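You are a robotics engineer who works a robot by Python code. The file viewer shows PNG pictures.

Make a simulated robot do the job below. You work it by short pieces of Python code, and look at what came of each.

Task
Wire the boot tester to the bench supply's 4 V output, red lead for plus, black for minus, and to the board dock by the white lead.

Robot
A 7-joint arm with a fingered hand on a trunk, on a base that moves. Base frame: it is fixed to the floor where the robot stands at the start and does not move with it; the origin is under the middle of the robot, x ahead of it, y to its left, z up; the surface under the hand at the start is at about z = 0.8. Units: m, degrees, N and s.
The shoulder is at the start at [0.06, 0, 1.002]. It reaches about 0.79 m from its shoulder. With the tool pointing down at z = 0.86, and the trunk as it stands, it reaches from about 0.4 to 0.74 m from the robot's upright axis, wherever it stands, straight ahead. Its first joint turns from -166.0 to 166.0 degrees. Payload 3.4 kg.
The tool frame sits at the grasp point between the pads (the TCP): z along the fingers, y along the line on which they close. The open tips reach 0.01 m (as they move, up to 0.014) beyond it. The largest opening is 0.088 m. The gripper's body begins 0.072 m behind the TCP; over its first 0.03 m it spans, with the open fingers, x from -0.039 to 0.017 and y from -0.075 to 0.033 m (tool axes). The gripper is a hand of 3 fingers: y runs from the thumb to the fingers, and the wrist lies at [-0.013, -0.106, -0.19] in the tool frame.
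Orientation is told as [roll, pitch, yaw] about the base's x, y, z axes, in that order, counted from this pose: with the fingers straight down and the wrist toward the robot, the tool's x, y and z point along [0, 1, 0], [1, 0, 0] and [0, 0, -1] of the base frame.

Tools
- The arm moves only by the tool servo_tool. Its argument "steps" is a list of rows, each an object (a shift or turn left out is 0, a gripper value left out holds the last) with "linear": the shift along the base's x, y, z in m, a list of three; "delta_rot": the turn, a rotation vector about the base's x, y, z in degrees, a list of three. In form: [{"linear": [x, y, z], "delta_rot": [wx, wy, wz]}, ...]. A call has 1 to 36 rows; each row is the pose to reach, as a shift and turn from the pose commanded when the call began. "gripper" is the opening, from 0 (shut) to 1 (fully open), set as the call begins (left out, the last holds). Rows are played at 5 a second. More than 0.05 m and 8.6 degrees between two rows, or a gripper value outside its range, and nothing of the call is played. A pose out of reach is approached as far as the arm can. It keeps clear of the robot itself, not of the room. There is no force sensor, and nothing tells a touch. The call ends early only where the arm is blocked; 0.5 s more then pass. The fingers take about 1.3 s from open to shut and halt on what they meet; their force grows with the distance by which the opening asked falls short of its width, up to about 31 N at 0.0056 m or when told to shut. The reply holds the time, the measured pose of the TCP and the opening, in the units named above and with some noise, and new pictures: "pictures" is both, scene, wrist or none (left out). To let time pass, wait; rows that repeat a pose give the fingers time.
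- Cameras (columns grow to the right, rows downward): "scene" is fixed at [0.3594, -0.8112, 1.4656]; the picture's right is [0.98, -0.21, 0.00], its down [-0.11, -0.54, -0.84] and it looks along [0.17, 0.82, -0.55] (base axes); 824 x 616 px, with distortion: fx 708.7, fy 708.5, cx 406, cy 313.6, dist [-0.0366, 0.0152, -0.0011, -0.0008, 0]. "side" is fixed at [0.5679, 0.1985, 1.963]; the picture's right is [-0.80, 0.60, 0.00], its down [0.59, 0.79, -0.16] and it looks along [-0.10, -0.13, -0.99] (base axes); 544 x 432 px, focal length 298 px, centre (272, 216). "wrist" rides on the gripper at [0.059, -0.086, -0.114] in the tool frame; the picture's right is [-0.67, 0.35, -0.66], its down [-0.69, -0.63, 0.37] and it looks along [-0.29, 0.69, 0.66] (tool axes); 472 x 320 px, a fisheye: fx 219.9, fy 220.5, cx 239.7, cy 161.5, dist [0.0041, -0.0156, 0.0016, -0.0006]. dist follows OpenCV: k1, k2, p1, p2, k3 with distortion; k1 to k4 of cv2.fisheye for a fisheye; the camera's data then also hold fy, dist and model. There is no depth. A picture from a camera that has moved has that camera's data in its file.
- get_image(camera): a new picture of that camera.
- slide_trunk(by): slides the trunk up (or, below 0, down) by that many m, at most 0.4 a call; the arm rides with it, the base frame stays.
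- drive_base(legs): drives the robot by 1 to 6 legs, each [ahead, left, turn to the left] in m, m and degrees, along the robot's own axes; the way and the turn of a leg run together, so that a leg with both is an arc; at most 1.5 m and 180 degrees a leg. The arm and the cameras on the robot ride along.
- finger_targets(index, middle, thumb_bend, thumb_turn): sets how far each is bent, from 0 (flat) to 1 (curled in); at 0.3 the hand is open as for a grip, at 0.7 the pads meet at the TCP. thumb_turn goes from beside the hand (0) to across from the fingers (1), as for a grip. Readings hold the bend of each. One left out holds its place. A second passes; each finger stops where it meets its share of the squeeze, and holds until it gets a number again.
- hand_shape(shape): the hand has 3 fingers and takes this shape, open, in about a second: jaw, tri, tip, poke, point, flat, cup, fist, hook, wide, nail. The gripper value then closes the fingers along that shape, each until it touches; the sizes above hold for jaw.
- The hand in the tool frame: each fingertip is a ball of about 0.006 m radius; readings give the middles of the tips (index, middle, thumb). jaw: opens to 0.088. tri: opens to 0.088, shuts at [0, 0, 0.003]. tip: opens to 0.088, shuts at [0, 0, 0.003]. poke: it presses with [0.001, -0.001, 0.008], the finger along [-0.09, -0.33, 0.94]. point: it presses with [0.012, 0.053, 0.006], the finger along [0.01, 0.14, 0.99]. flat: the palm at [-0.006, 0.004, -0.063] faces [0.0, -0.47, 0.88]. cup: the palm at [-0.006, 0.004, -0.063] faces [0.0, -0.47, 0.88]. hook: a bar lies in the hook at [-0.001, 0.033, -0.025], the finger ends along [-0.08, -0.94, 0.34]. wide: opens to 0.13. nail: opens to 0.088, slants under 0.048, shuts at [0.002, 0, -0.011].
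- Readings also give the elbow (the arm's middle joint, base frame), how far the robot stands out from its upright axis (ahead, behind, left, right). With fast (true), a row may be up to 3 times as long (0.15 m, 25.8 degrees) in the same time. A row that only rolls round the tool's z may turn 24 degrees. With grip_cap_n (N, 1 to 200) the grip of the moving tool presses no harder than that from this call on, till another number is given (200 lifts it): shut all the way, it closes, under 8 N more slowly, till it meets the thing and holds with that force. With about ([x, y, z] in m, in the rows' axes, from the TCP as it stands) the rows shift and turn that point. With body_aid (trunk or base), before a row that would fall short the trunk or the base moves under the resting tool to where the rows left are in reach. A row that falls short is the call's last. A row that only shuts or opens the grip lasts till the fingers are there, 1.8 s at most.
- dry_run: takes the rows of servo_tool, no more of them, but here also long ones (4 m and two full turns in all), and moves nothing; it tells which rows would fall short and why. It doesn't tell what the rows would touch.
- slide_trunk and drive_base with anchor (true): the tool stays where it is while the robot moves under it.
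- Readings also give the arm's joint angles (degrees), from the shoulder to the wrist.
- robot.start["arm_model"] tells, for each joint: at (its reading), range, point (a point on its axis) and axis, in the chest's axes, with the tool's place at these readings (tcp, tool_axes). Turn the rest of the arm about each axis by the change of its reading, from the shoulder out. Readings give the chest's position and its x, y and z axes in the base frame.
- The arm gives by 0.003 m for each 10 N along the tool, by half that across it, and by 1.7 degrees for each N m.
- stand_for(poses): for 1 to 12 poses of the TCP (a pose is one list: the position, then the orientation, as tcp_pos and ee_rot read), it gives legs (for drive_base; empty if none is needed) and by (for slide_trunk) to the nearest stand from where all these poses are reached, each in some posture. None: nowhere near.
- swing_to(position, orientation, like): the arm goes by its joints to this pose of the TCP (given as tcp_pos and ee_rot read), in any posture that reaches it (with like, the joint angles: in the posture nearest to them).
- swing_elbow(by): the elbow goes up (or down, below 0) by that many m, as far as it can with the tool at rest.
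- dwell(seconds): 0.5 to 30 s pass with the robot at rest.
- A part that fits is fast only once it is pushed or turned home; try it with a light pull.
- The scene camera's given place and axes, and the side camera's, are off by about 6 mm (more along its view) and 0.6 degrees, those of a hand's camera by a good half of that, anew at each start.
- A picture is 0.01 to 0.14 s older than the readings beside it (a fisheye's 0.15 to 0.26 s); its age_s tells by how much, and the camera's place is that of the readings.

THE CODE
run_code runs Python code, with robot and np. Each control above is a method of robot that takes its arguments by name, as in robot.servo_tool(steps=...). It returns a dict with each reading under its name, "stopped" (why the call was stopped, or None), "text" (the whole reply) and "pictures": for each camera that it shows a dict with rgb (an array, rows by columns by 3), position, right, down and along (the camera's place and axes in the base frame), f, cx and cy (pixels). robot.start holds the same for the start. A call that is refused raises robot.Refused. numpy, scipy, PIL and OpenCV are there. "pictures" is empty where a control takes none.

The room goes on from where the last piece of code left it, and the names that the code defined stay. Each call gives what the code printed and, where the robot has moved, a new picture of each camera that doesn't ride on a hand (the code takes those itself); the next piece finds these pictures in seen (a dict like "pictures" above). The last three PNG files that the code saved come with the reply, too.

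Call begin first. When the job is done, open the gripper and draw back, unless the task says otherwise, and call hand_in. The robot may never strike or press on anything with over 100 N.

Request:
begin()

```text
The code runs in /workdir/runs/start0.
time_s: 0.0
tcp_pos: [0.4334, -0.0445, 1.1187]
ee_rot: [-0.1, 0.0, 0.1]
gripper_width: 0.0879
shape: jaw
bend: [0.3, 0.3, 0.3, 0.97]
fingertips: [[0.0046, 0.0492, 0.0023], [-0.0091, 0.0507, 0.0031], [0.0002, -0.0505, 0.0013]]
joint angles: [2.0, -15.4, -8.2, 103.0, 5.0, 55.9, -12.1]
elbow: [0.0234, -0.0052, 1.2599]
trunk travel left (down, up): [-0.475, 0.115]
robot x, y, heading: [0.002, -0.0019, -0.2]
stands out: [0.497, 0.245, 0.237, 0.236]
chest position: [0.0, 0.0011, 1.0015]
chest axes: [[1.0, 0.0, 0.0006], [0.0, 1.0, -0.0005], [-0.0006, 0.0005, 1.0]]
at 0 s; pictures: scene, side
```

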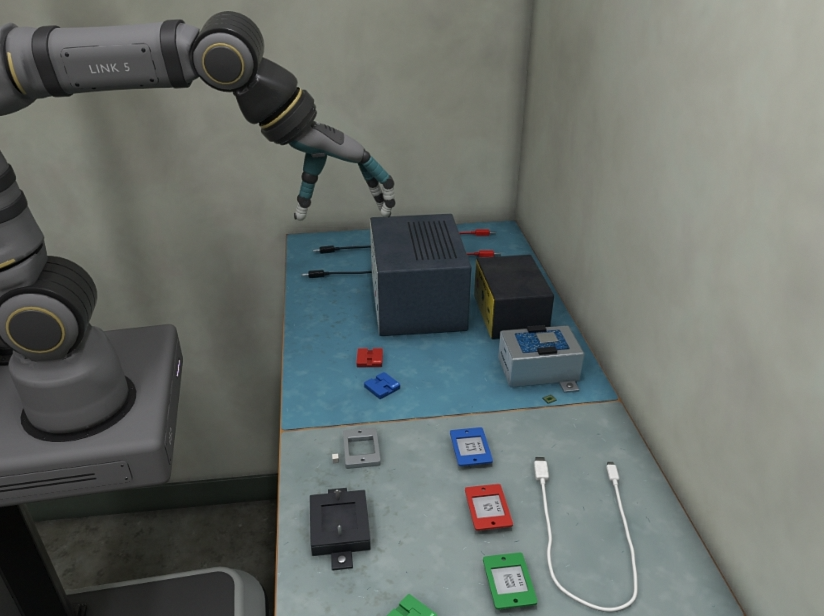

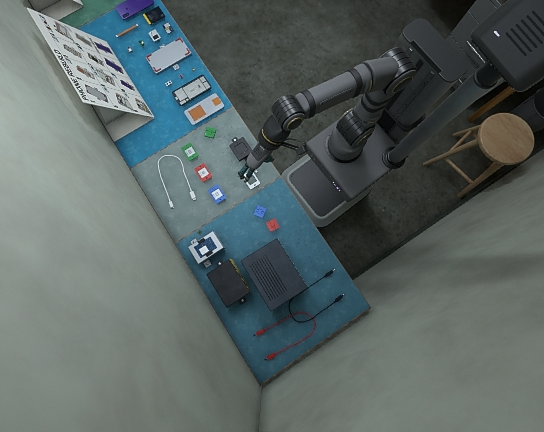

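```python
import cv2, json
from PIL import Image
print(robot.start.keys())
print(robot.start['arm_model'])
print({k:{kk:vv for kk,vv in v.items() if kk!='rgb'} for k,v in robot.start['pictures'].items()})
def save(img,name,box=None,s=1):
    im=Image.fromarray(np.asarray(img).astype(np.uint8))
    if box: im=im.crop(box)
    if s!=1: im=im.resize((int(im.width*s),int(im.height*s)),Image.BICUBIC)
    im.save(name)
P0=robot.start['pictures']
save(P0['scene']['rgb'],'a.png',(270,190,650,440),3)
save(P0['side']['rgb'],'b.png',(140,130,390,400),4)
r=robot.get_image(camera='wrist')
print(r.keys())
w=r['pictures']['wrist']
print({k:v for k,v in w.items() if k!='rgb'})
save(w['rgb'],'c.png',None,2)
```

```text
dict_keys(['stopped', 'text', 'time_s', 'tcp_pos', 'ee_rot', 'gripper_width', 'shape', 'bend', 'fingertips', 'joint angles', 'elbow', 'trunk travel left (down, up)', 'robot x, y, heading', 'stands out', 'chest position', 'chest axes', 'pictures', 'arm_model'])
{'at': [1.95, -15.41, -8.22, 103.0, 5.04, 55.88, -12.05], 'range': [[-164.0, 164.0], [-84.0, 118.0], [-147.0, 147.0], [2.0, 147.0], [-164.0, 164.0], [-115.0, 115.0], [-172.0, 172.0]], 'point': [[0.0605, -0.0004, -0.1532], [0.0606, -0.0005, 0.0003], [0.0399, 0.0002, 0.0756], [0.0241, -0.0042, 0.2604], [0.1204, -0.0225, 0.2984], [0.3283, -0.059, 0.3066], [0.3704, -0.059, 0.2507]], 'axis': [[-0.0006, 0.0005, -1.0], [0.0341, 0.9994, 0.0004], [-0.2651, 0.0086, 0.9642], [0.1715, 0.9844, 0.0384], [0.9842, -0.173, 0.0387], [0.1669, 0.9779, 0.126], [0.6014, 0.0003, -0.799]], 'slides': [False, False, False, False, False, False, False], 'tcp': [0.4341, -0.0463, 0.1167], 'tool_axes': [[0.0001, 1.0, 0.0004], [1.0, -0.0001, -0.0005], [-0.0005, 0.0004, -1.0]]}
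{'scene': {'position': array([ 0.3594, -0.8112,  1.4656]), 'right': array([ 0.9785, -0.2061,  0.    ]), 'down': array([-0.1133, -0.5377, -0.8355]), 'along': array([ 0.1722,  0.8176, -0.5495]), 'f': 708.7, 'cx': 406.0, 'cy': 313.6, 'fy': 708.5, 'dist': array([-0.0366,  0.0152, -0.0011, -0.0008,  0.    ]), 'model': 'radial', 'age_s': 0.122}, 'wrist': {'position': array([0.3466, 0.0142, 1.2332]), 'right': array([ 0.3485, -0.6696,  0.6558]), 'down': array([-0.6289, -0.6859, -0.3661]), 'along': array([ 0.6951, -0.2849, -0.6601]), 'f': 219.9, 'cx': 239.7, 'cy': 161.5, 'fy': 220.5, 'dist': array([ 0.0041, -0.0156,  0.0016, -0.0006]), 'model': 'fisheye', 'age_s': 0.173}, 'side': {'position': array([0.5679, 0.1985, 1.963 ]), 'right': array([-0.7996,  0.6005,  0.    ]), 'down': array([ 0.5929,  0.7895, -0.1586]), 'along': array([-0.0952, -0.1268, -0.9873]), 'f': 298.5, 'cx': 272.0, 'cy': 216.0, 'age_s': 0.121}}
dict_keys(['stopped', 'text', 'taken', 'pictures'])
{'position': array([0.3466, 0.0142, 1.2332]), 'right': array([ 0.3485, -0.6696,  0.6558]), 'down': array([-0.6289, -0.6859, -0.3661]), 'along': array([ 0.6951, -0.2849, -0.6601]), 'f': 219.9, 'cx': 239.7, 'cy': 161.5, 'fy': 220.5, 'dist': array([ 0.0041, -0.0156,  0.0016, -0.0006]), 'model': 'fisheye', 'age_s': 0.173}
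at 0 s; pictures: a.png, b.png, c.png
```

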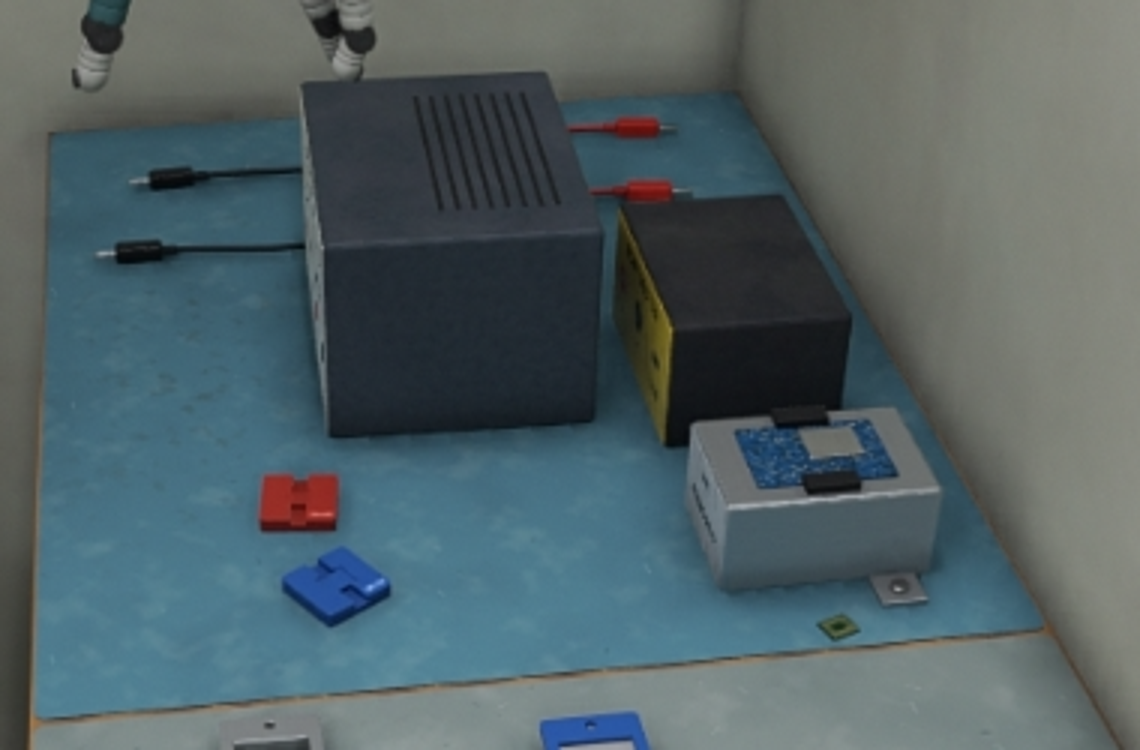

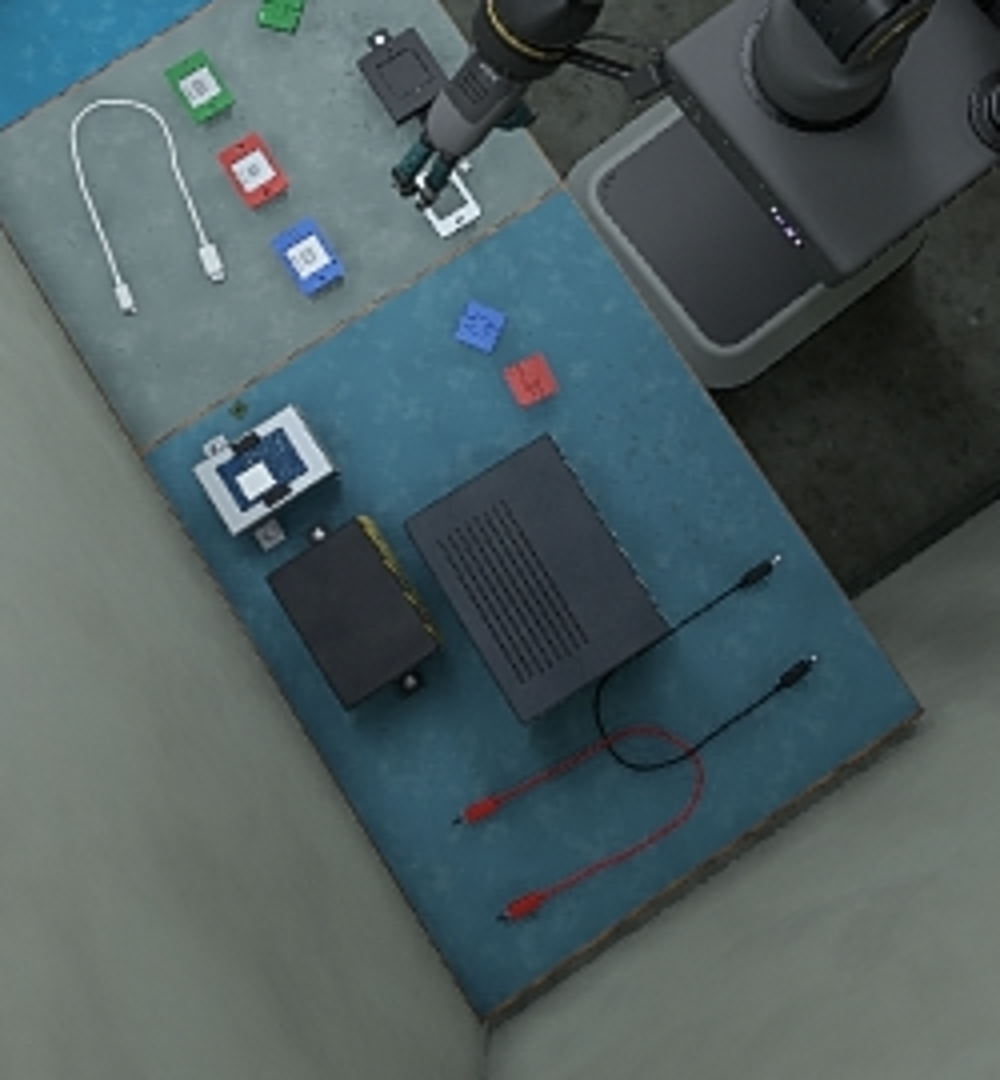

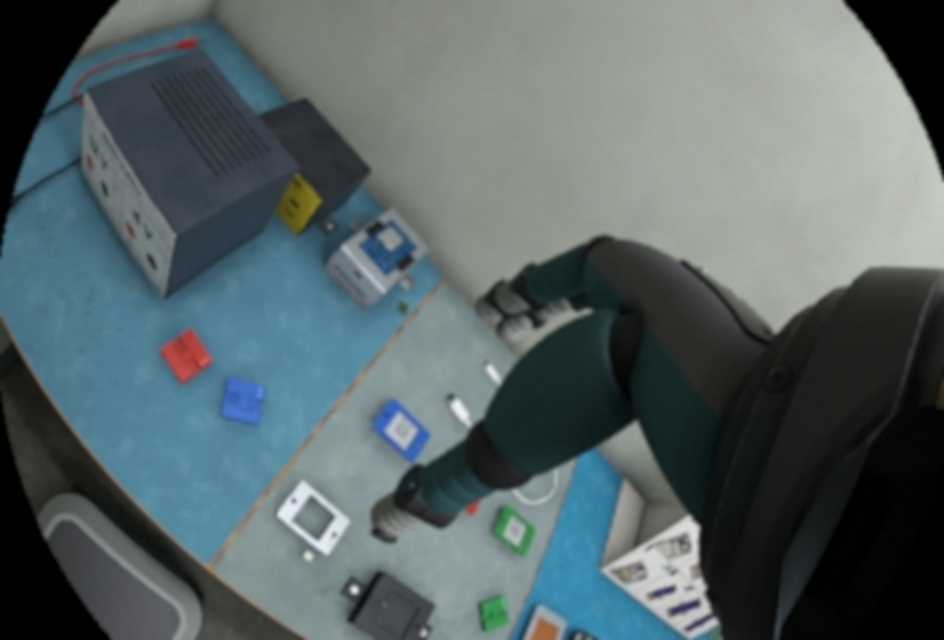

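```python
from scipy.spatial.transform import Rotation as Rot
np.set_printoptions(precision=4,suppress=True,linewidth=150)
def ray(c,u,v):
    m=c.get('model')
    K=np.array([[c['f'],0,c['cx']],[0,c.get('fy',c['f']),c['cy']],[0,0,1.]])
    if m=='fisheye':
        xd=(u-c['cx'])/c['f']; yd=(v-c['cy'])/c['fy']; td=np.hypot(xd,yd); k=c['dist']; t=td
        for i in range(20):
            t2=t*t
            t-= (t*(1+k[0]*t2+k[1]*t2**2+k[2]*t2**3+k[3]*t2**4)-td)/(1+3*k[0]*t2+5*k[1]*t2**2+7*k[2]*t2**3+9*k[3]*t2**4)
        s=np.sin(t)/max(td,1e-9); d=np.array([xd*s,yd*s,np.cos(t)])
    elif m=='radial':
        p=cv2.undistortPoints(np.array([[[u,v]]],float),K,np.array(c['dist'],float))[0,0]; d=np.array([p[0],p[1],1])
    else:
        d=np.array([(u-c['cx'])/c['f'],(v-c['cy'])/c['f'],1])
    d=d[0]*np.array(c['right'])+d[1]*np.array(c['down'])+d[2]*np.array(c['along'])
    return np.array(c['position']),d/np.linalg.norm(d)
def proj(c,P):
    P=np.atleast_2d(P)-np.array(c['position'])
    X=P@np.array(c['right']);Y=P@np.array(c['down']);Z=P@np.array(c['along'])
    m=c.get('model')
    if m=='fisheye':
        r=np.hypot(X,Y); t=np.arctan2(r,Z); k=c['dist']; t2=t*t
        td=t*(1+k[0]*t2+k[1]*t2**2+k[2]*t2**3+k[3]*t2**4)
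        x=X/np.maximum(r,1e-12)*td;y=Y/np.maximum(r,1e-12)*td
    else:
        x=X/Z;y=Y/Z
        if m=='radial':
            k1,k2,p1,p2,k3=c['dist']; r2=x*x+y*y; f=1+k1*r2+k2*r2**2+k3*r2**3
            x,y=x*f+2*p1*x*y+p2*(r2+2*x*x), y*f+p1*(r2+2*y*y)+2*p2*x*y
    return np.stack([c['cx']+c['f']*x,c['cy']+c.get('fy',c['f'])*y],-1)
def onz(c,u,v,z=0.8):
    o,d=ray(c,u,v); return o+d*(z-o[2])/d[2]
def onplane(c,u,v,p,n):
    o,d=ray(c,u,v); return o+d*((np.array(p)-o)@n)/(d@n)
def tri(obs):
    A=np.zeros((3,3));b=np.zeros(3)
    for c,u,v in obs:
        o,d=ray(c,u,v); M=np.eye(3)-np.outer(d,d); A+=M;b+=M@o
    p=np.linalg.solve(A,b)
    return p,[ (proj(c,p)[0]-[u,v]).round(1) for c,u,v in obs]
S=P0['scene'];D=P0['side'];W=P0['wrist']
sa=lambda u,v:(S,270+(u+.5)/3-.5,190+(v+.5)/3-.5)
sb=lambda u,v:(D,140+(u+.5)/4-.5,130+(v+.5)/4-.5)
sc=lambda u,v:(W,(u+.5)/2-.5,(v+.5)/2-.5)
for n,o in dict(
 sup_fr=[sa(324,249),sb(549,434),sc(175,232)],
 sup_br=[sa(603,232),sb(404,522),sc(298,168)],
 sup_fl=[sa(301,83),sb(672,629),sc(85,92)],
 sup_bl=[sa(547,72),sb(527,723),sc(203,50)],
 t_fr=[sa(673,331),sb(358,517)],
 t_br=[sa(851,319),sb(266,576),sc(370,170)],
 t_fl=[sa(620,206),sb(437,648)],
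 t_bl=[sa(785,195),sb(348,708),sc(307,98)],
 d_fr=[sa(727,505),sb(293,404)],
 d_br=[sa(942,489),sb(193,468)],
 d_fl=[sa(691,423),sb(335,470)],
 chip=[sa(838,626),sb(238,408),sc(403,308)],
 corner=[sa(50,133),sb(922,712)],corner2=[sa(738,92),sb(484,1018)],
 seam=[sa(33,720),sb(566,184),sc(210,568)],
 blk1=[sa(139,251),sb(757,574)],blk2=[sa(170,178),sb(796,672)],
 red1=[sa(648,191),sb(483,811)],red2=[sa(637,127),sb(524,907)],
 usbA=[(S,541,468),sb(211,262),sc(459,411)],usbC=[(S,613,472),sb(124,296),sc(494,374)],
 ).items(): print(n,*tri(o))
```

```text
sup_fr [0.5065 0.1395 0.9127] [array([-5. , -1.3]), array([-1. ,  1.6]), array([2.2, 2. ])]
sup_br [0.6533 0.1242 0.9126] [array([-4.7, -0.4]), array([-1.1,  1.5]), array([1.6, 1.3])]
sup_fl [0.5239 0.3343 0.9131] [array([-6. , -0.3]), array([-1.6,  1.3]), array([1.8, 0. ])]
sup_bl [0.672  0.3217 0.9126] [array([-6.1, -0.7]), array([-2.1,  1.7]), array([1.1, 1.1])]
t_fr [0.6863 0.089  0.8673] [array([-3.1,  0.2]), array([-1.3,  0.5])]
t_br [0.7842 0.086  0.866 ] [array([-3.7, -0.8]), array([-0.8,  1.5]), array([1.3, 1.8])]
t_fl [0.6977 0.2256 0.8674] [array([-3. ,  0.2]), array([-1.4,  0.6])]
t_bl [0.7939 0.222  0.8673] [array([-5. , -0.6]), array([-1.7,  1.5]), array([0.9, 1.3])]
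d_fr [ 0.6758 -0.0354  0.8457] [array([-3.1,  0.2]), array([-1.2,  0.4])]
d_br [ 0.7849 -0.0429  0.8437] [array([-2.9,  0.3]), array([-1.1,  0.3])]
d_fl [0.681  0.0383 0.8434] [array([-3.4,  0.2]), array([-1.4,  0.5])]
chip [ 0.7259 -0.0721  0.7917] [array([-2.5, -0.2]), array([-0.4,  1.1]), array([1. , 1.1])]
corner [0.3786 0.5515 0.7882] [array([-4.9, -0.7]), array([-2.4,  1.3])]
corner2 [0.8738 0.519  0.7832] [array([-5.1,  0.5]), array([-2.8,  1.3])]
seam [ 0.3328 -0.0608  0.7947] [array([-5.4, -0.4]), array([-1.1,  1.1]), array([1. , 0.1])]
blk1 [0.4232 0.3559 0.7976] [array([-4.7, -0.5]), array([-2. ,  1.1])]
blk2 [0.4519 0.4489 0.7976] [array([-5.1, -0.5]), array([-2.4,  1.3])]
red1 [0.7622 0.3724 0.792 ] [array([-4.1,  0.3]), array([-2. ,  0.9])]
red2 [0.7823 0.463  0.7924] [array([-3.9,  0.2]), array([-2. ,  0.9])]
usbA [ 0.6615 -0.2093  0.7979] [array([-2.1,  0.5]), array([-0.4,  0.4]), array([0.5, 0. ])]
usbC [ 0.7512 -0.2336  0.7971] [array([-1.7, -0.4]), array([-0.6,  0.4]), array([0.1, 0.5])]
at 0 s; pictures: none, as the robot has not moved
```

```python
R0=np.array([[0,1,0],[1,0,0],[0,0,-1.]]).T
def Rof(rpy): return Rot.from_euler('xyz',rpy,degrees=True).as_matrix()@R0
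def rpyof(R): return Rot.from_matrix(R@R0.T).as_euler('xyz',degrees=True)
def rv(v): return Rot.from_rotvec(np.array(v,float),degrees=True).as_matrix()
class St: pass
st=St(); st.p=np.array(robot.start['tcp_pos']); st.R=Rof(robot.start['ee_rot']); st.r=robot.start
def show(r):
    print('t',r['time_s'],'p',r['tcp_pos'],'rot',r['ee_rot'],'w',r['gripper_width'],'q',r['joint angles'],'stop',r['stopped'])
def sync(r):
    st.r=r; st.p=np.array(r['tcp_pos']); st.R=Rof(r['ee_rot'])
def mkrows(way,step=0.04,astep=7.5):
    rows=[];p0,Ra=st.p,st.R
    for p1,Rb in way:
        p1=np.array(p1,float)
        dv=Rot.from_matrix(Rb@Ra.T).as_rotvec(degrees=True)
        n=max(1,int(np.ceil(max(np.linalg.norm(p1-p0)/step,np.linalg.norm(dv)/astep)-1e-9)))
        for i in range(1,n+1):
            rows.append((p0+(p1-p0)*i/n, rv(dv*i/n)@Ra))
        p0,Ra=p1,Rb
    return rows
def rel(rows): return [dict(linear=[float(x) for x in (p-st.p)],delta_rot=[float(x) for x in Rot.from_matrix(R@st.R.T).as_rotvec(degrees=True)]) for p,R in rows]
def path(way,step=0.04,astep=7.5,quiet=False,**kw):
    rows=mkrows(way,step,astep)
    while rows:
        ch,rows=rows[:36],rows[36:]
        r=robot.servo_tool(steps=rel(ch),**kw)
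        st.r=r
        e=np.linalg.norm(np.array(r['tcp_pos'])-ch[-1][0])
        if r['stopped'] or e>0.012:
            print('!!',r['text']); sync(r); return r
        st.p,st.R=ch[-1]
    if not quiet: show(r)
    return r
def go(p=None,R=None,**kw):
    if p is None:p=st.p
    if R is None:R=st.R
    R=np.array(R,float)
    if R.shape==(3,):R=Rof(R)
    return path([(np.array(p,float),R)],**kw)
def by(d,**kw): return go(st.p+np.array(d,float),**kw)
def dry(way):
    way=[(p,Rof(R) if np.array(R).shape==(3,) else R) for p,R in way]
    r=robot.dry_run(steps=rel(way)); print(r['text']); return r
V={}
def snap(name,cam='wrist'):
    c=robot.get_image(camera=cam)['pictures'][cam]; c=dict(c); c['tp']=np.array(st.r['tcp_pos']); c['tR']=Rof(st.r['ee_rot']); c['cp']=st.p.copy(); c['cR']=st.R.copy(); V[name]=c; return c
def virt(c,target,fov=0.2,n=800,up=(0,0,1)):
    # pinhole view from camera c aimed at target; fov = width in m at the target
    o=np.array(c['position']); a=np.array(target,float)-o; dist=np.linalg.norm(a); a/=dist
    r_=np.cross(a,up); r_/=np.linalg.norm(r_); d_=np.cross(a,r_)
    f=n*dist/fov
    u,v=np.meshgrid(np.arange(n),np.arange(n))
    P=o+a+((u-n/2)/f)[...,None]*r_+((v-n/2)/f)[...,None]*d_
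    m=proj(c,P.reshape(-1,3)).reshape(n,n,2).astype(np.float32)
    img=cv2.remap(np.asarray(c['rgb']).astype(np.uint8),m[...,0],m[...,1],cv2.INTER_CUBIC)
    return dict(rgb=img,position=o,right=r_,down=d_,along=a,f=f,cx=n/2,cy=n/2)
dry([([0.58,0.05,1.0],[0,0,45])])
go([0.58,0.05,1.0],[0,0,45])
c=snap('v1'); save(c['rgb'],'a.png',None,2)
save(virt(c,[0.69,0.12,0.83],0.3)['rgb'],'b.png')
```

```text
every row is in reach
fingertips at the last pose, as now bent (base frame): [[0.611, 0.087, 0.998], [0.622, 0.078, 0.997], [0.545, 0.013, 0.999]]
t 2.2 p [0.5791, 0.0491, 1.0013] rot [0.4, -0.1, 44.7] w 0.088 q [-0.2, 25.9, -6.5, 76.3, 36.9, 57.8, -64.3] stop None
at 2 s; pictures: scene, side, a.png, b.png
```

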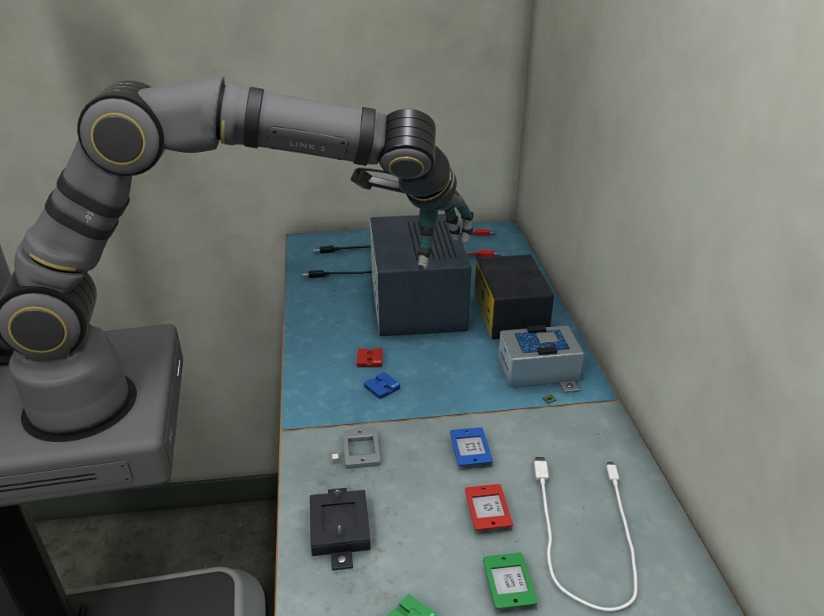

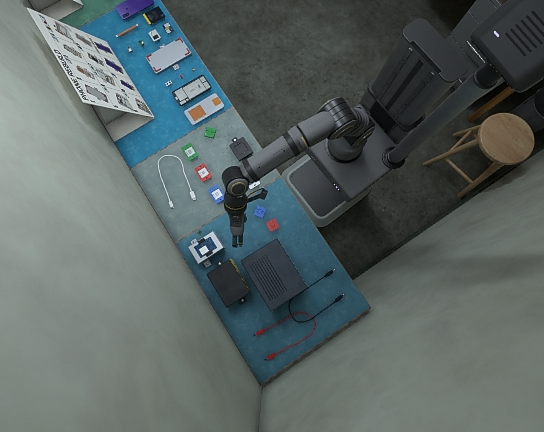

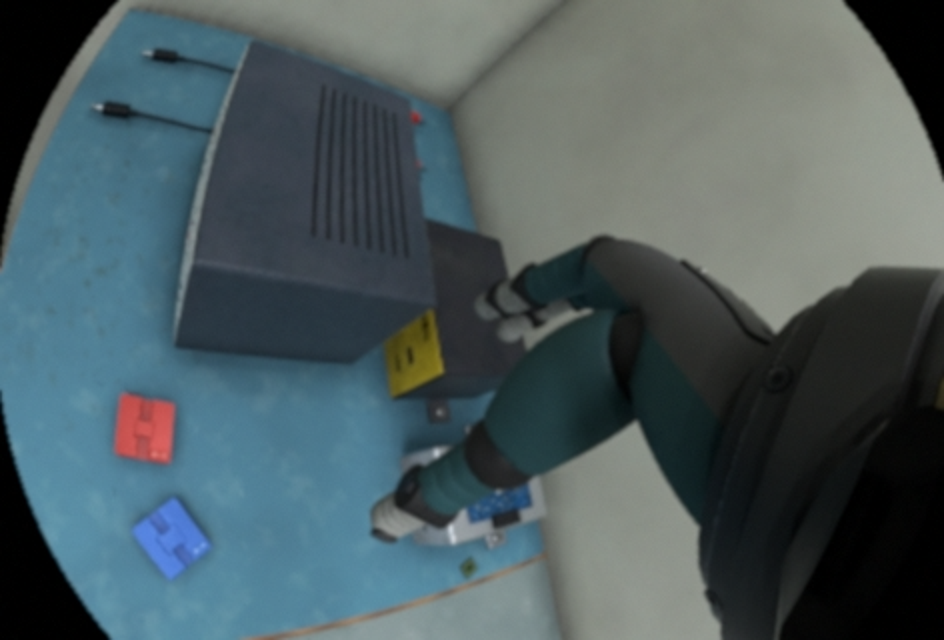

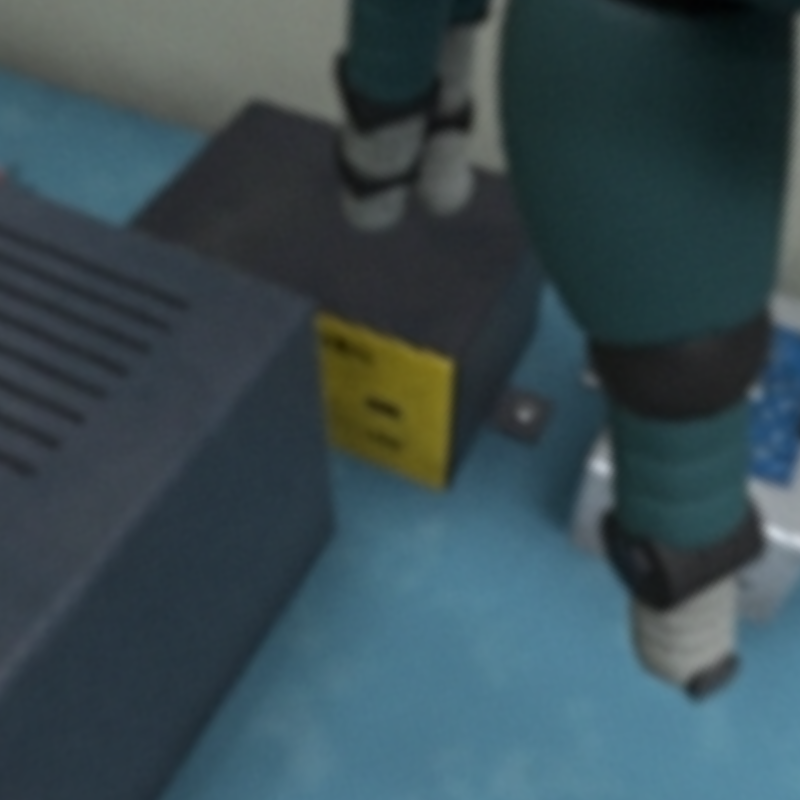

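```python
CAMT=np.array([0.059,-0.086,-0.114])
def tcp_for_cam(cp,R): return np.array(cp)-R@CAMT
R=Rot.from_euler('z',75,degrees=True).as_matrix()@Rof([0,-25,0])
p=tcp_for_cam([0.60,-0.03,1.0],R); print(p,rpyof(R), p+R@[-0.013,-0.106,-0.19])
dry([(p,R)])
go(p,R)
c=snap('v2'); save(c['rgb'],'a.png',None,2)
save(virt(c,[0.69,0.14,0.83],0.2)['rgb'],'b.png')
```

```text
[0.6896 0.0766 0.933 ] [ -0. -25.  75.] [ 0.6565 -0.0972  1.0604]
would fall short: row 1 (row 1: the arm is stretched; short by 0.027 m and 8.0 degrees; no clear posture reaches the last pose from here; it does with the base 0.1 m ahead and 0.0 to the left; it does with the tool turned by [-7.0, -26.0, -13.0] degrees about the base axes; with body_aid the robot looks for a place from which the rows are in reach)
fingertips at the last pose, as now bent (base frame): [[0.697, 0.12, 0.952], [0.71, 0.118, 0.951], [0.678, 0.032, 0.911]]
!! time_s: 4.0
tcp_pos: [0.666, 0.0694, 0.9475]
ee_rot: [1.1, -19.7, 68.4]
gripper_width: 0.088
shape: jaw
bend: [0.3, 0.3, 0.3, 0.97]
fingertips: [[0.0046, 0.0492, 0.0023], [-0.0091, 0.0507, 0.0031], [0.0002, -0.0505, 0.0013]]
joint angles: [10.1, 72.6, 7.2, 16.0, 49.0, 80.5, -80.6]
elbow: [0.3157, -0.0419, 1.0502]
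out of reach, approached as far as the arm can: row 5 (row 5: the arm is stretched; short by 0.006 m and 2.0 degrees)
joints allow a turn about the tool's z of: [0.0, 0.0]
trunk travel left (down, up): [-0.475, 0.115]
robot x, y, heading: [0.002, -0.0019, -0.2]
stands out: [0.703, 0.245, 0.237, 0.237]
chest position: [0.0, 0.0009, 1.0023]
chest axes: [[1.0, 0.0, -0.0002], [0.0, 1.0, -0.0004], [0.0002, 0.0004, 1.0]]
at 4 s; pictures: scene, side, a.png, b.png
```

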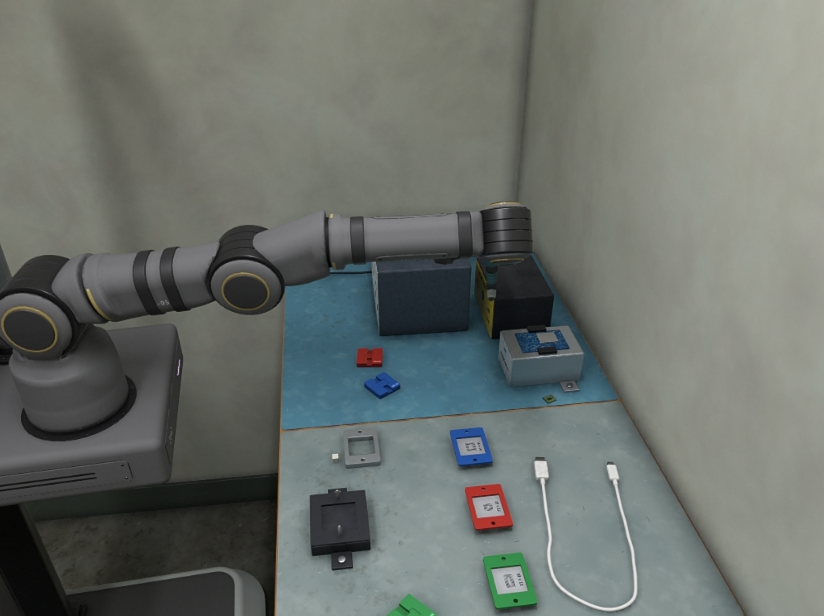

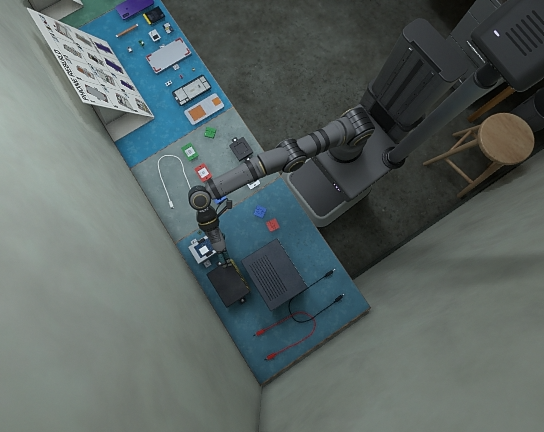

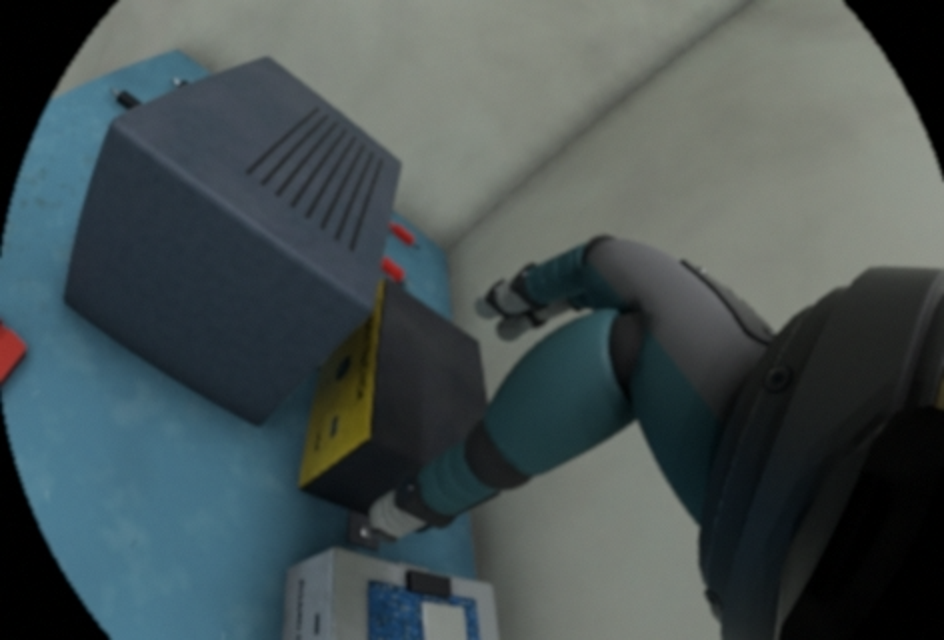

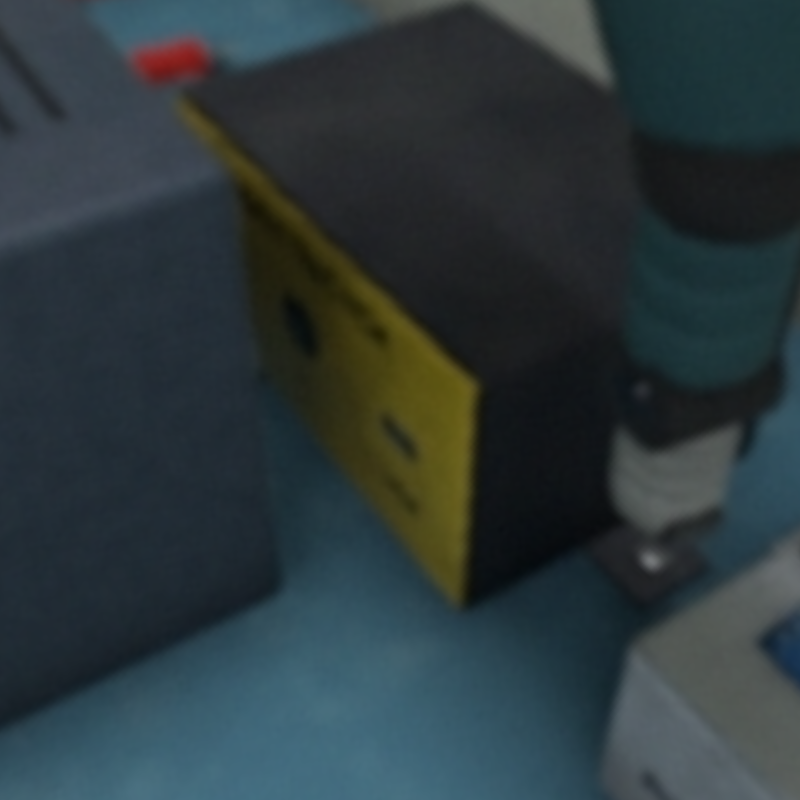

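```python
AM=robot.start['arm_model']
q_at=np.array(AM['at']);AX=np.array(AM['axis']);AX/=np.linalg.norm(AX,axis=1)[:,None];PT=np.array(AM['point']);QR=np.array(AM['range'])
TA=np.array(AM['tool_axes']).T
def fk(q,chest=None,CA=None):
    R=np.eye(3);t=np.zeros(3);pts=[];axs=[]
    for i in range(7):
        pts.append(R@PT[i]+t);axs.append(R@AX[i])
        Ri=Rot.from_rotvec(AX[i]*np.radians(q[i]-q_at[i])).as_matrix()
        t=R@(PT[i]-Ri@PT[i])+t;R=R@Ri
    if chest is None: chest=np.array(st.r['chest position']);CA=np.array(st.r['chest axes']).T
    if CA is None: CA=np.eye(3)
    return CA@(R@np.array(AM['tcp'])+t)+chest, CA@R@TA, np.array(pts)@CA.T+chest, np.array(axs)@CA.T
print(fk(st.r['joint angles'])[0],rpyof(fk(st.r['joint angles'])[1]))
print(fk(st.r['joint angles'])[2])
# wrist centre in tool frame
p_,R_,pts,_=fk(st.r['joint angles']); print('wrist centre tool',R_.T@(pts[5]-p_),R_.T@(pts[6]-p_))
print(np.linalg.norm(PT[3]-PT[1]),np.linalg.norm(PT[5]-PT[3]))
_path=path
def path(way,step=0.04,astep=7.5,quiet=False,check=True,**kw):
    if check:
        rows=mkrows(way,step,astep)
        if len(rows)>36: rows=[rows[int(i)] for i in np.linspace(0,len(rows)-1,36)]
        t=robot.dry_run(steps=rel(rows))['text']
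        if not t.startswith('every row is in reach'):
            raise RuntimeError('DRY: '+t)
    return _path(way,step,astep,quiet,**kw)
go([0.55,0.05,1.02],[0,0,30])
for n,o in dict(plat1=[(S,176,326),sb(838,280)],plat2=[(S,172,478),sb(668,50)]).items(): print(n,*tri(o))
print(onz(*sb(720,385),0.3),onz(S,262,580,0.3),onz(*sb(720,385),0.25),onz(S,262,580,0.25))
```

```text
[0.667  0.0696 0.947 ] [  1.1426 -19.6951  68.4001]
[[ 0.0605  0.0004  0.8491]
 [ 0.0606  0.0004  1.0026]
 [ 0.134  -0.0127  1.0259]
 [ 0.3161 -0.0407  1.0478]
 [ 0.413  -0.0587  1.0843]
 [ 0.622  -0.0886  1.0898]
 [ 0.6426 -0.0338  1.0514]]
wrist centre tool [-0.0126 -0.1059 -0.1899] [-0.0127 -0.0638 -0.134 ]
0.2626746085939789 0.3125301905416499
t 6.0 p [0.5505, 0.0485, 1.0206] rot [0.0, -0.2, 29.8] w 0.088 q [-5.5, 13.7, -9.0, 89.7, 29.2, 47.8, -46.7] stop None
plat1 [0.186  0.1809 0.8279] [array([-3.6, -0.7]), array([-1.2,  0.9])]
plat2 [ 0.176  -0.1137  0.7908] [array([-16.5,  -2.3]), array([-4.2,  3. ])]
[0.2275 0.1903 0.3   ] [0.2642 0.0719 0.3   ] [0.2173 0.1901 0.25  ] [0.2601 0.1098 0.25  ]
at 6 s; pictures: scene, side
```

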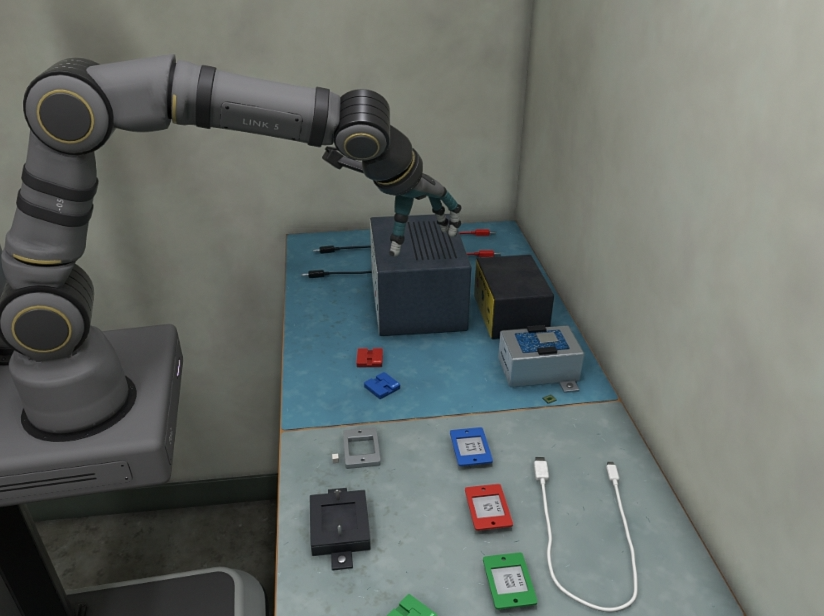

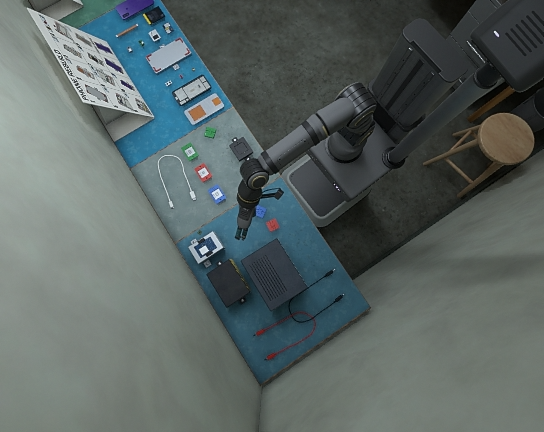

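```python
def Rz(a): return Rot.from_euler('z',a,degrees=True).as_matrix()
def Ry(a): return Rot.from_euler('y',a,degrees=True).as_matrix()
def Rx(a): return Rot.from_euler('x',a,degrees=True).as_matrix()
R=Rof([0,0,35])
p=tcp_for_cam([0.34,0.14,1.0],R); print(p)
p=np.array([0.43,0.14,0.90])
try:
    path([([0.44,0.14,1.0],R),(p,R)])
    c=snap('v3'); save(c['rgb'],'a.png',None,2)
    save(virt(c,[0.515,0.235,0.85],0.26)['rgb'],'b.png')
except Exception as e: print(e)
```

```text
[0.4443 0.141  0.886 ]
t 7.9 p [0.4312, 0.1406, 0.9] rot [0.2, -0.1, 34.9] w 0.088 q [-15.8, 0.9, -2.8, 128.9, 41.9, 20.1, -57.8] stop None
at 8 s; pictures: scene, side, a.png, b.png
```

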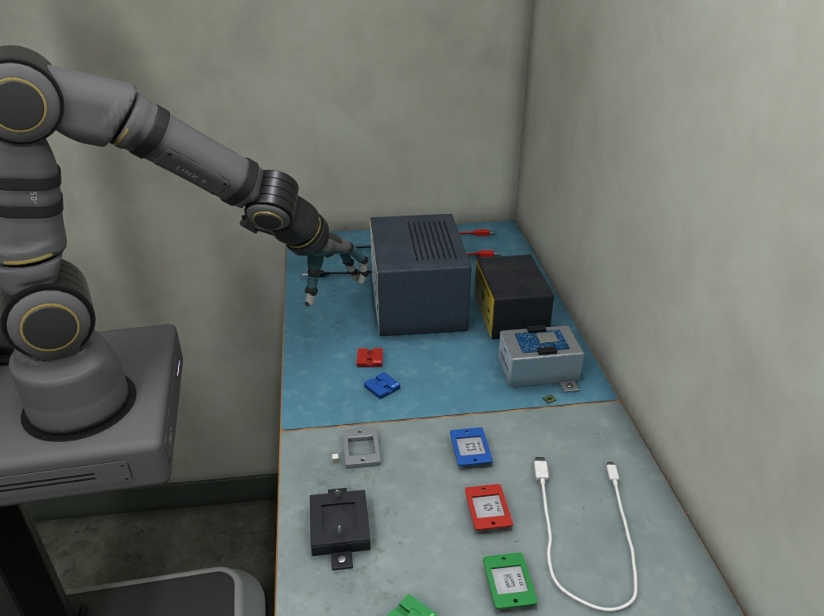

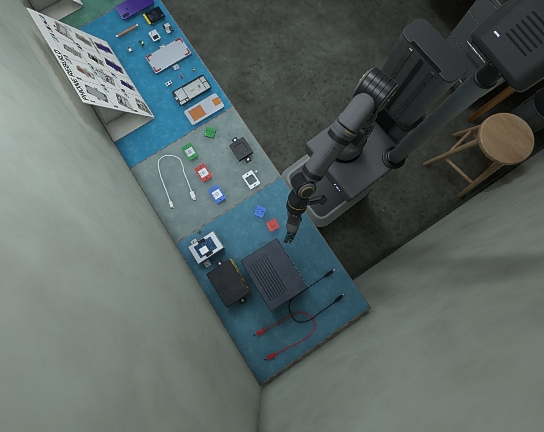

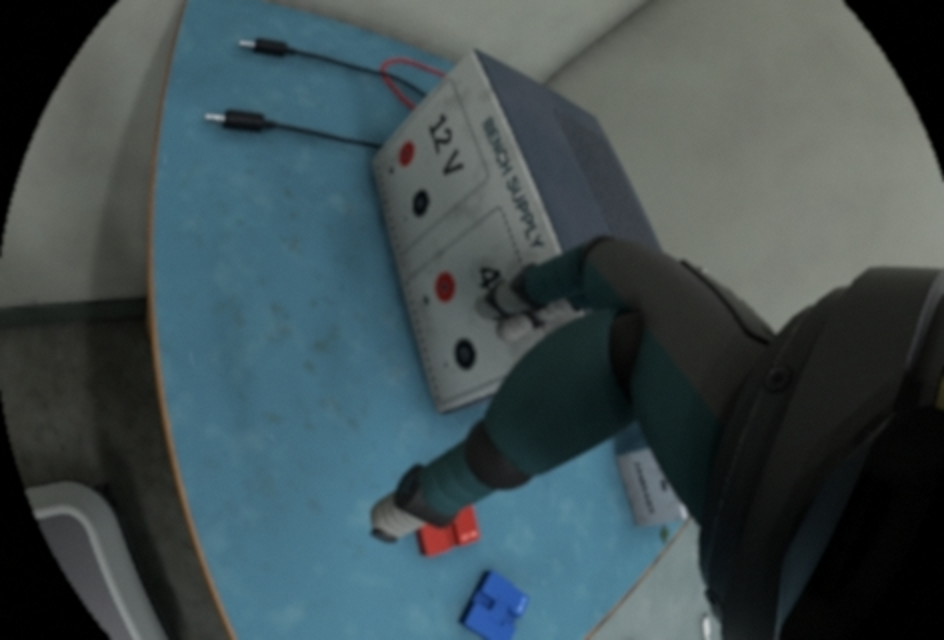

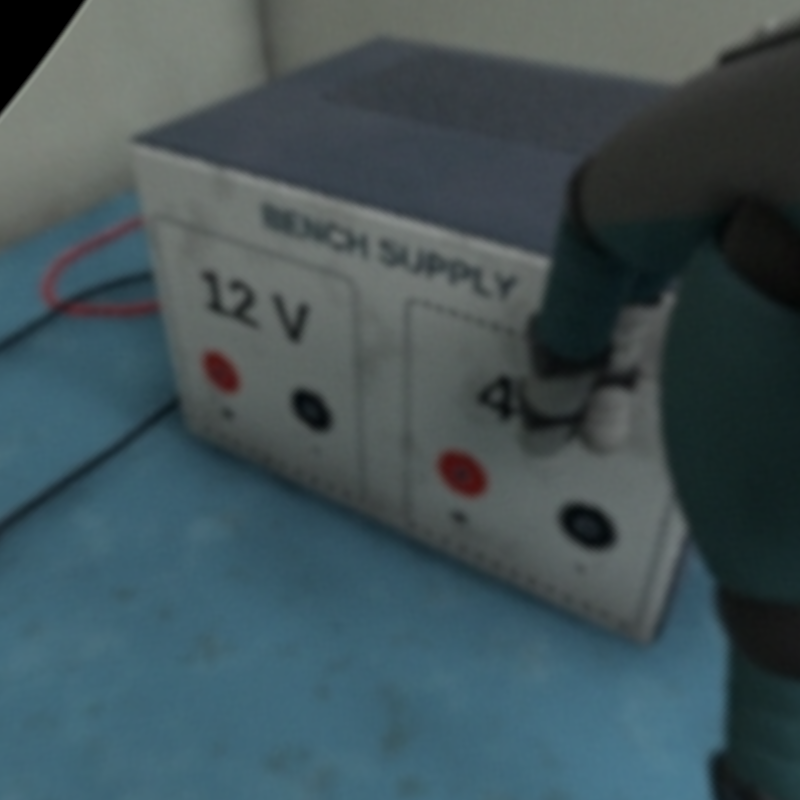

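```python
for i in range(6):
    r=robot.dwell(seconds=0.5); st.r=r
    c=snap('tmp')
    Rc=np.array([c['right'],c['down'],c['along']]).T
    print(r['tcp_pos'],r['ee_rot'],c['position'],c['along'],c['tR'].T@(c['position']-c['tp']),fk(r['joint angles'])[0],c['age_s'])
print(st.p,rpyof(st.R))
for k in ['v1','v2','v3']:
    c=V[k];Rc=np.array([c['right'],c['down'],c['along']]).T
    print(c['tR'].T@(c['position']-c['tp']),(c['tR'].T@Rc).T.ravel())
```

```text
[0.4312, 0.1406, 0.9] [0.2, -0.1, 34.9] [0.3272 0.1378 1.0135] [ 0.7323  0.1662 -0.6604] [ 0.0576 -0.0867 -0.1135] [0.4314 0.139  0.9003] 0.167
[0.4313, 0.1406, 0.9001] [0.2, -0.1, 34.9] [0.3272 0.1378 1.0136] [ 0.7323  0.1662 -0.6603] [ 0.0577 -0.0868 -0.1135] [0.4314 0.139  0.9003] 0.179
[0.4313, 0.1406, 0.9001] [0.2, -0.1, 34.9] [0.3272 0.1378 1.0136] [ 0.7323  0.1663 -0.6603] [ 0.0577 -0.0868 -0.1135] [0.4314 0.139  0.9003] 0.159
[0.4313, 0.1406, 0.9001] [0.2, -0.1, 34.9] [0.3272 0.1378 1.0136] [ 0.7323  0.1663 -0.6604] [ 0.0577 -0.0868 -0.1135] [0.4314 0.139  0.9003] 0.171
[0.4313, 0.1406, 0.9001] [0.2, -0.1, 34.9] [0.3272 0.1378 1.0136] [ 0.7323  0.1663 -0.6604] [ 0.0577 -0.0868 -0.1135] [0.4314 0.139  0.9003] 0.184
[0.4313, 0.1406, 0.9001] [0.2, -0.1, 34.9] [0.3272 0.1378 1.0136] [ 0.7323  0.1663 -0.6604] [ 0.0577 -0.0868 -0.1135] [0.4314 0.139  0.9003] 0.163
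[0.43 0.14 0.9 ] [ 0.  0. 35.]
[ 0.0597 -0.085  -0.1129] [-0.6702  0.3486 -0.6553 -0.6855 -0.6293  0.3662 -0.2847  0.6946  0.6607]
[ 0.059  -0.0849 -0.1134] [-0.6711  0.3483 -0.6544 -0.6844 -0.6302  0.3667 -0.2847  0.6941  0.6613]
[ 0.0576 -0.0868 -0.1135] [-0.6707  0.3478 -0.6551 -0.6848 -0.6297  0.3667 -0.285   0.6946  0.6605]
at 11 s; pictures: scene, side
```

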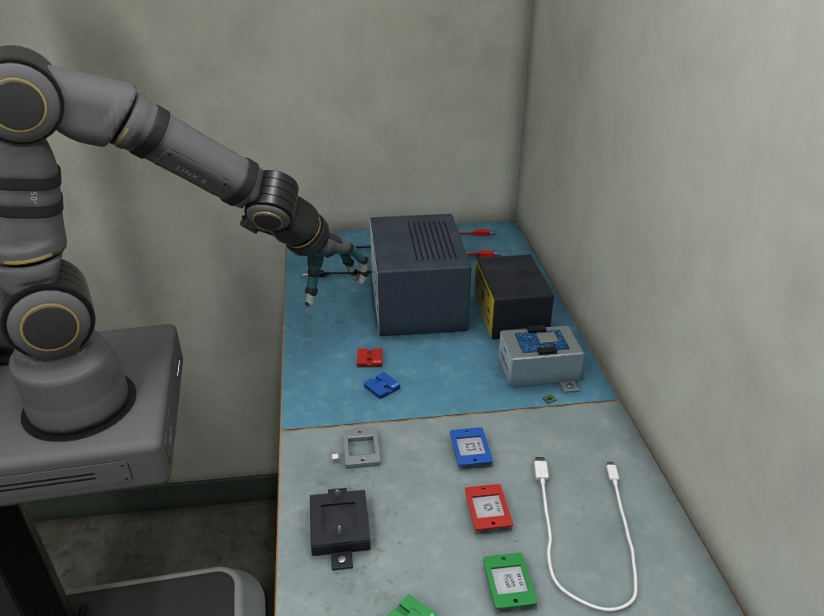

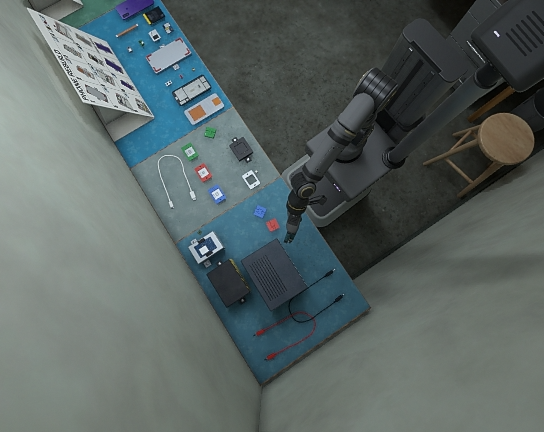

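```python
def snapn(name,cam='wrist',n=3):
    cs=[robot.get_image(camera=cam)['pictures'][cam] for i in range(n)]
    c=dict(cs[-1]); c['rgb']=np.mean([x['rgb'] for x in cs],0).round().astype(np.uint8)
    c['diff']=float(np.abs(cs[0]['rgb'].astype(float)-cs[-1]['rgb']).mean())
    c['tp']=np.array(st.r['tcp_pos']); c['tR']=Rof(st.r['ee_rot']); c['cp']=st.p.copy(); c['cR']=st.R.copy(); c['q']=st.r['joint angles']; V[name]=c; return c
def settle(s=0.5): st.r=robot.dwell(seconds=s)
def mosaic(imgs,name,cols=3,s=1):
    h,w=imgs[0].shape[:2]; rows=(len(imgs)+cols-1)//cols
    M=np.zeros((rows*h,cols*w,3),np.uint8)
    for i,im in enumerate(imgs): M[(i//cols)*h:(i//cols)*h+im.shape[0],(i%cols)*w:(i%cols)*w+im.shape[1]]=im
    save(M,name,None,s)
c=snapn('k0'); print(c['diff'])
poses=[([0.44,0.12,0.97],[0,0,10]),([0.50,0.02,0.90],[0,0,10]),([0.56,0.0,0.88],[0,0,45]),([0.52,-0.05,0.88],[0,0,85]),([0.55,-0.12,0.88],[0,0,0]),
([0.52,-0.14,0.89],[0,0,-45]),([0.52,-0.08,0.89],[0,0,-90]),([0.60,-0.12,0.90],[0,-20,0]),([0.58,-0.06,0.93],[20,10,0]),([0.58,-0.08,0.93],[-20,10,10]),([0.62,-0.03,0.90],[0,-15,10])]
names=['k0']
for i,(p,R) in enumerate(poses):
    try:
        go(p,R); settle(); snapn('k%d'%(i+1)); names.append('k%d'%(i+1))
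    except RuntimeError as e: print(i,e)
mosaic([V[k]['rgb'] for k in names],'a.png',3)
```

```text
7.153087482344633
t 12.3 p [0.4397, 0.1198, 0.9712] rot [0.3, 0.0, 10.1] w 0.088 q [-9.4, -8.1, 7.6, 123.9, -6.6, 27.5, 12.3] stop None
t 14.4 p [0.5006, 0.0211, 0.8993] rot [0.3, 0.0, 10.2] w 0.088 q [0.6, 8.8, -1.5, 119.5, 26.8, 17.1, -35.1] stop None
t 16.4 p [0.56, 0.0001, 0.8792] rot [0.1, -0.1, 44.8] w 0.088 q [18.6, 31.1, 9.8, 92.0, 39.0, 42.2, -81.9] stop None
t 18.6 p [0.5211, -0.0491, 0.8793] rot [0.1, -0.2, 85.0] w 0.088 q [27.9, 41.7, 13.9, 75.4, 28.4, 74.1, -112.2] stop None
t 22.1 p [0.5511, -0.121, 0.8789] rot [0.4, -0.2, 0.0] w 0.088 q [15.9, 24.0, -3.9, 102.5, 37.4, 22.0, -49.9] stop None
t 24.4 p [0.5212, -0.1406, 0.8892] rot [-0.1, -0.1, -45.1] w 0.088 q [-37.4, 30.5, -58.0, 108.3, 12.7, 22.7, 25.2] stop None
t 26.7 p [0.5188, -0.0791, 0.8891] rot [0.3, -0.1, -90.0] w 0.088 q [-51.1, 58.0, -74.1, 89.9, 20.6, 61.2, 73.5] stop None
t 30.4 p [0.5997, -0.1198, 0.9001] rot [0.2, -20.3, 0.0] w 0.088 q [50.3, 30.5, 36.4, 106.1, -45.8, -6.8, 21.4] stop None
t 32.5 p [0.5813, -0.061, 0.9291] rot [20.0, 9.7, -0.1] w 0.0877 q [59.9, 53.4, 70.7, 80.7, -36.6, 50.0, 13.3] stop None
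t 34.9 p [0.5819, -0.0807, 0.9301] rot [-19.6, 9.8, 9.8] w 0.0877 q [47.6, 39.0, 59.5, 88.1, -59.9, 48.8, 11.5] stop None
t 36.9 p [0.6203, -0.0302, 0.9012] rot [0.0, -15.2, 9.8] w 0.0877 q [51.0, 39.9, 53.4, 99.7, -67.4, 8.7, 34.0] stop None
at 37 s; pictures: scene, side, a.png
```

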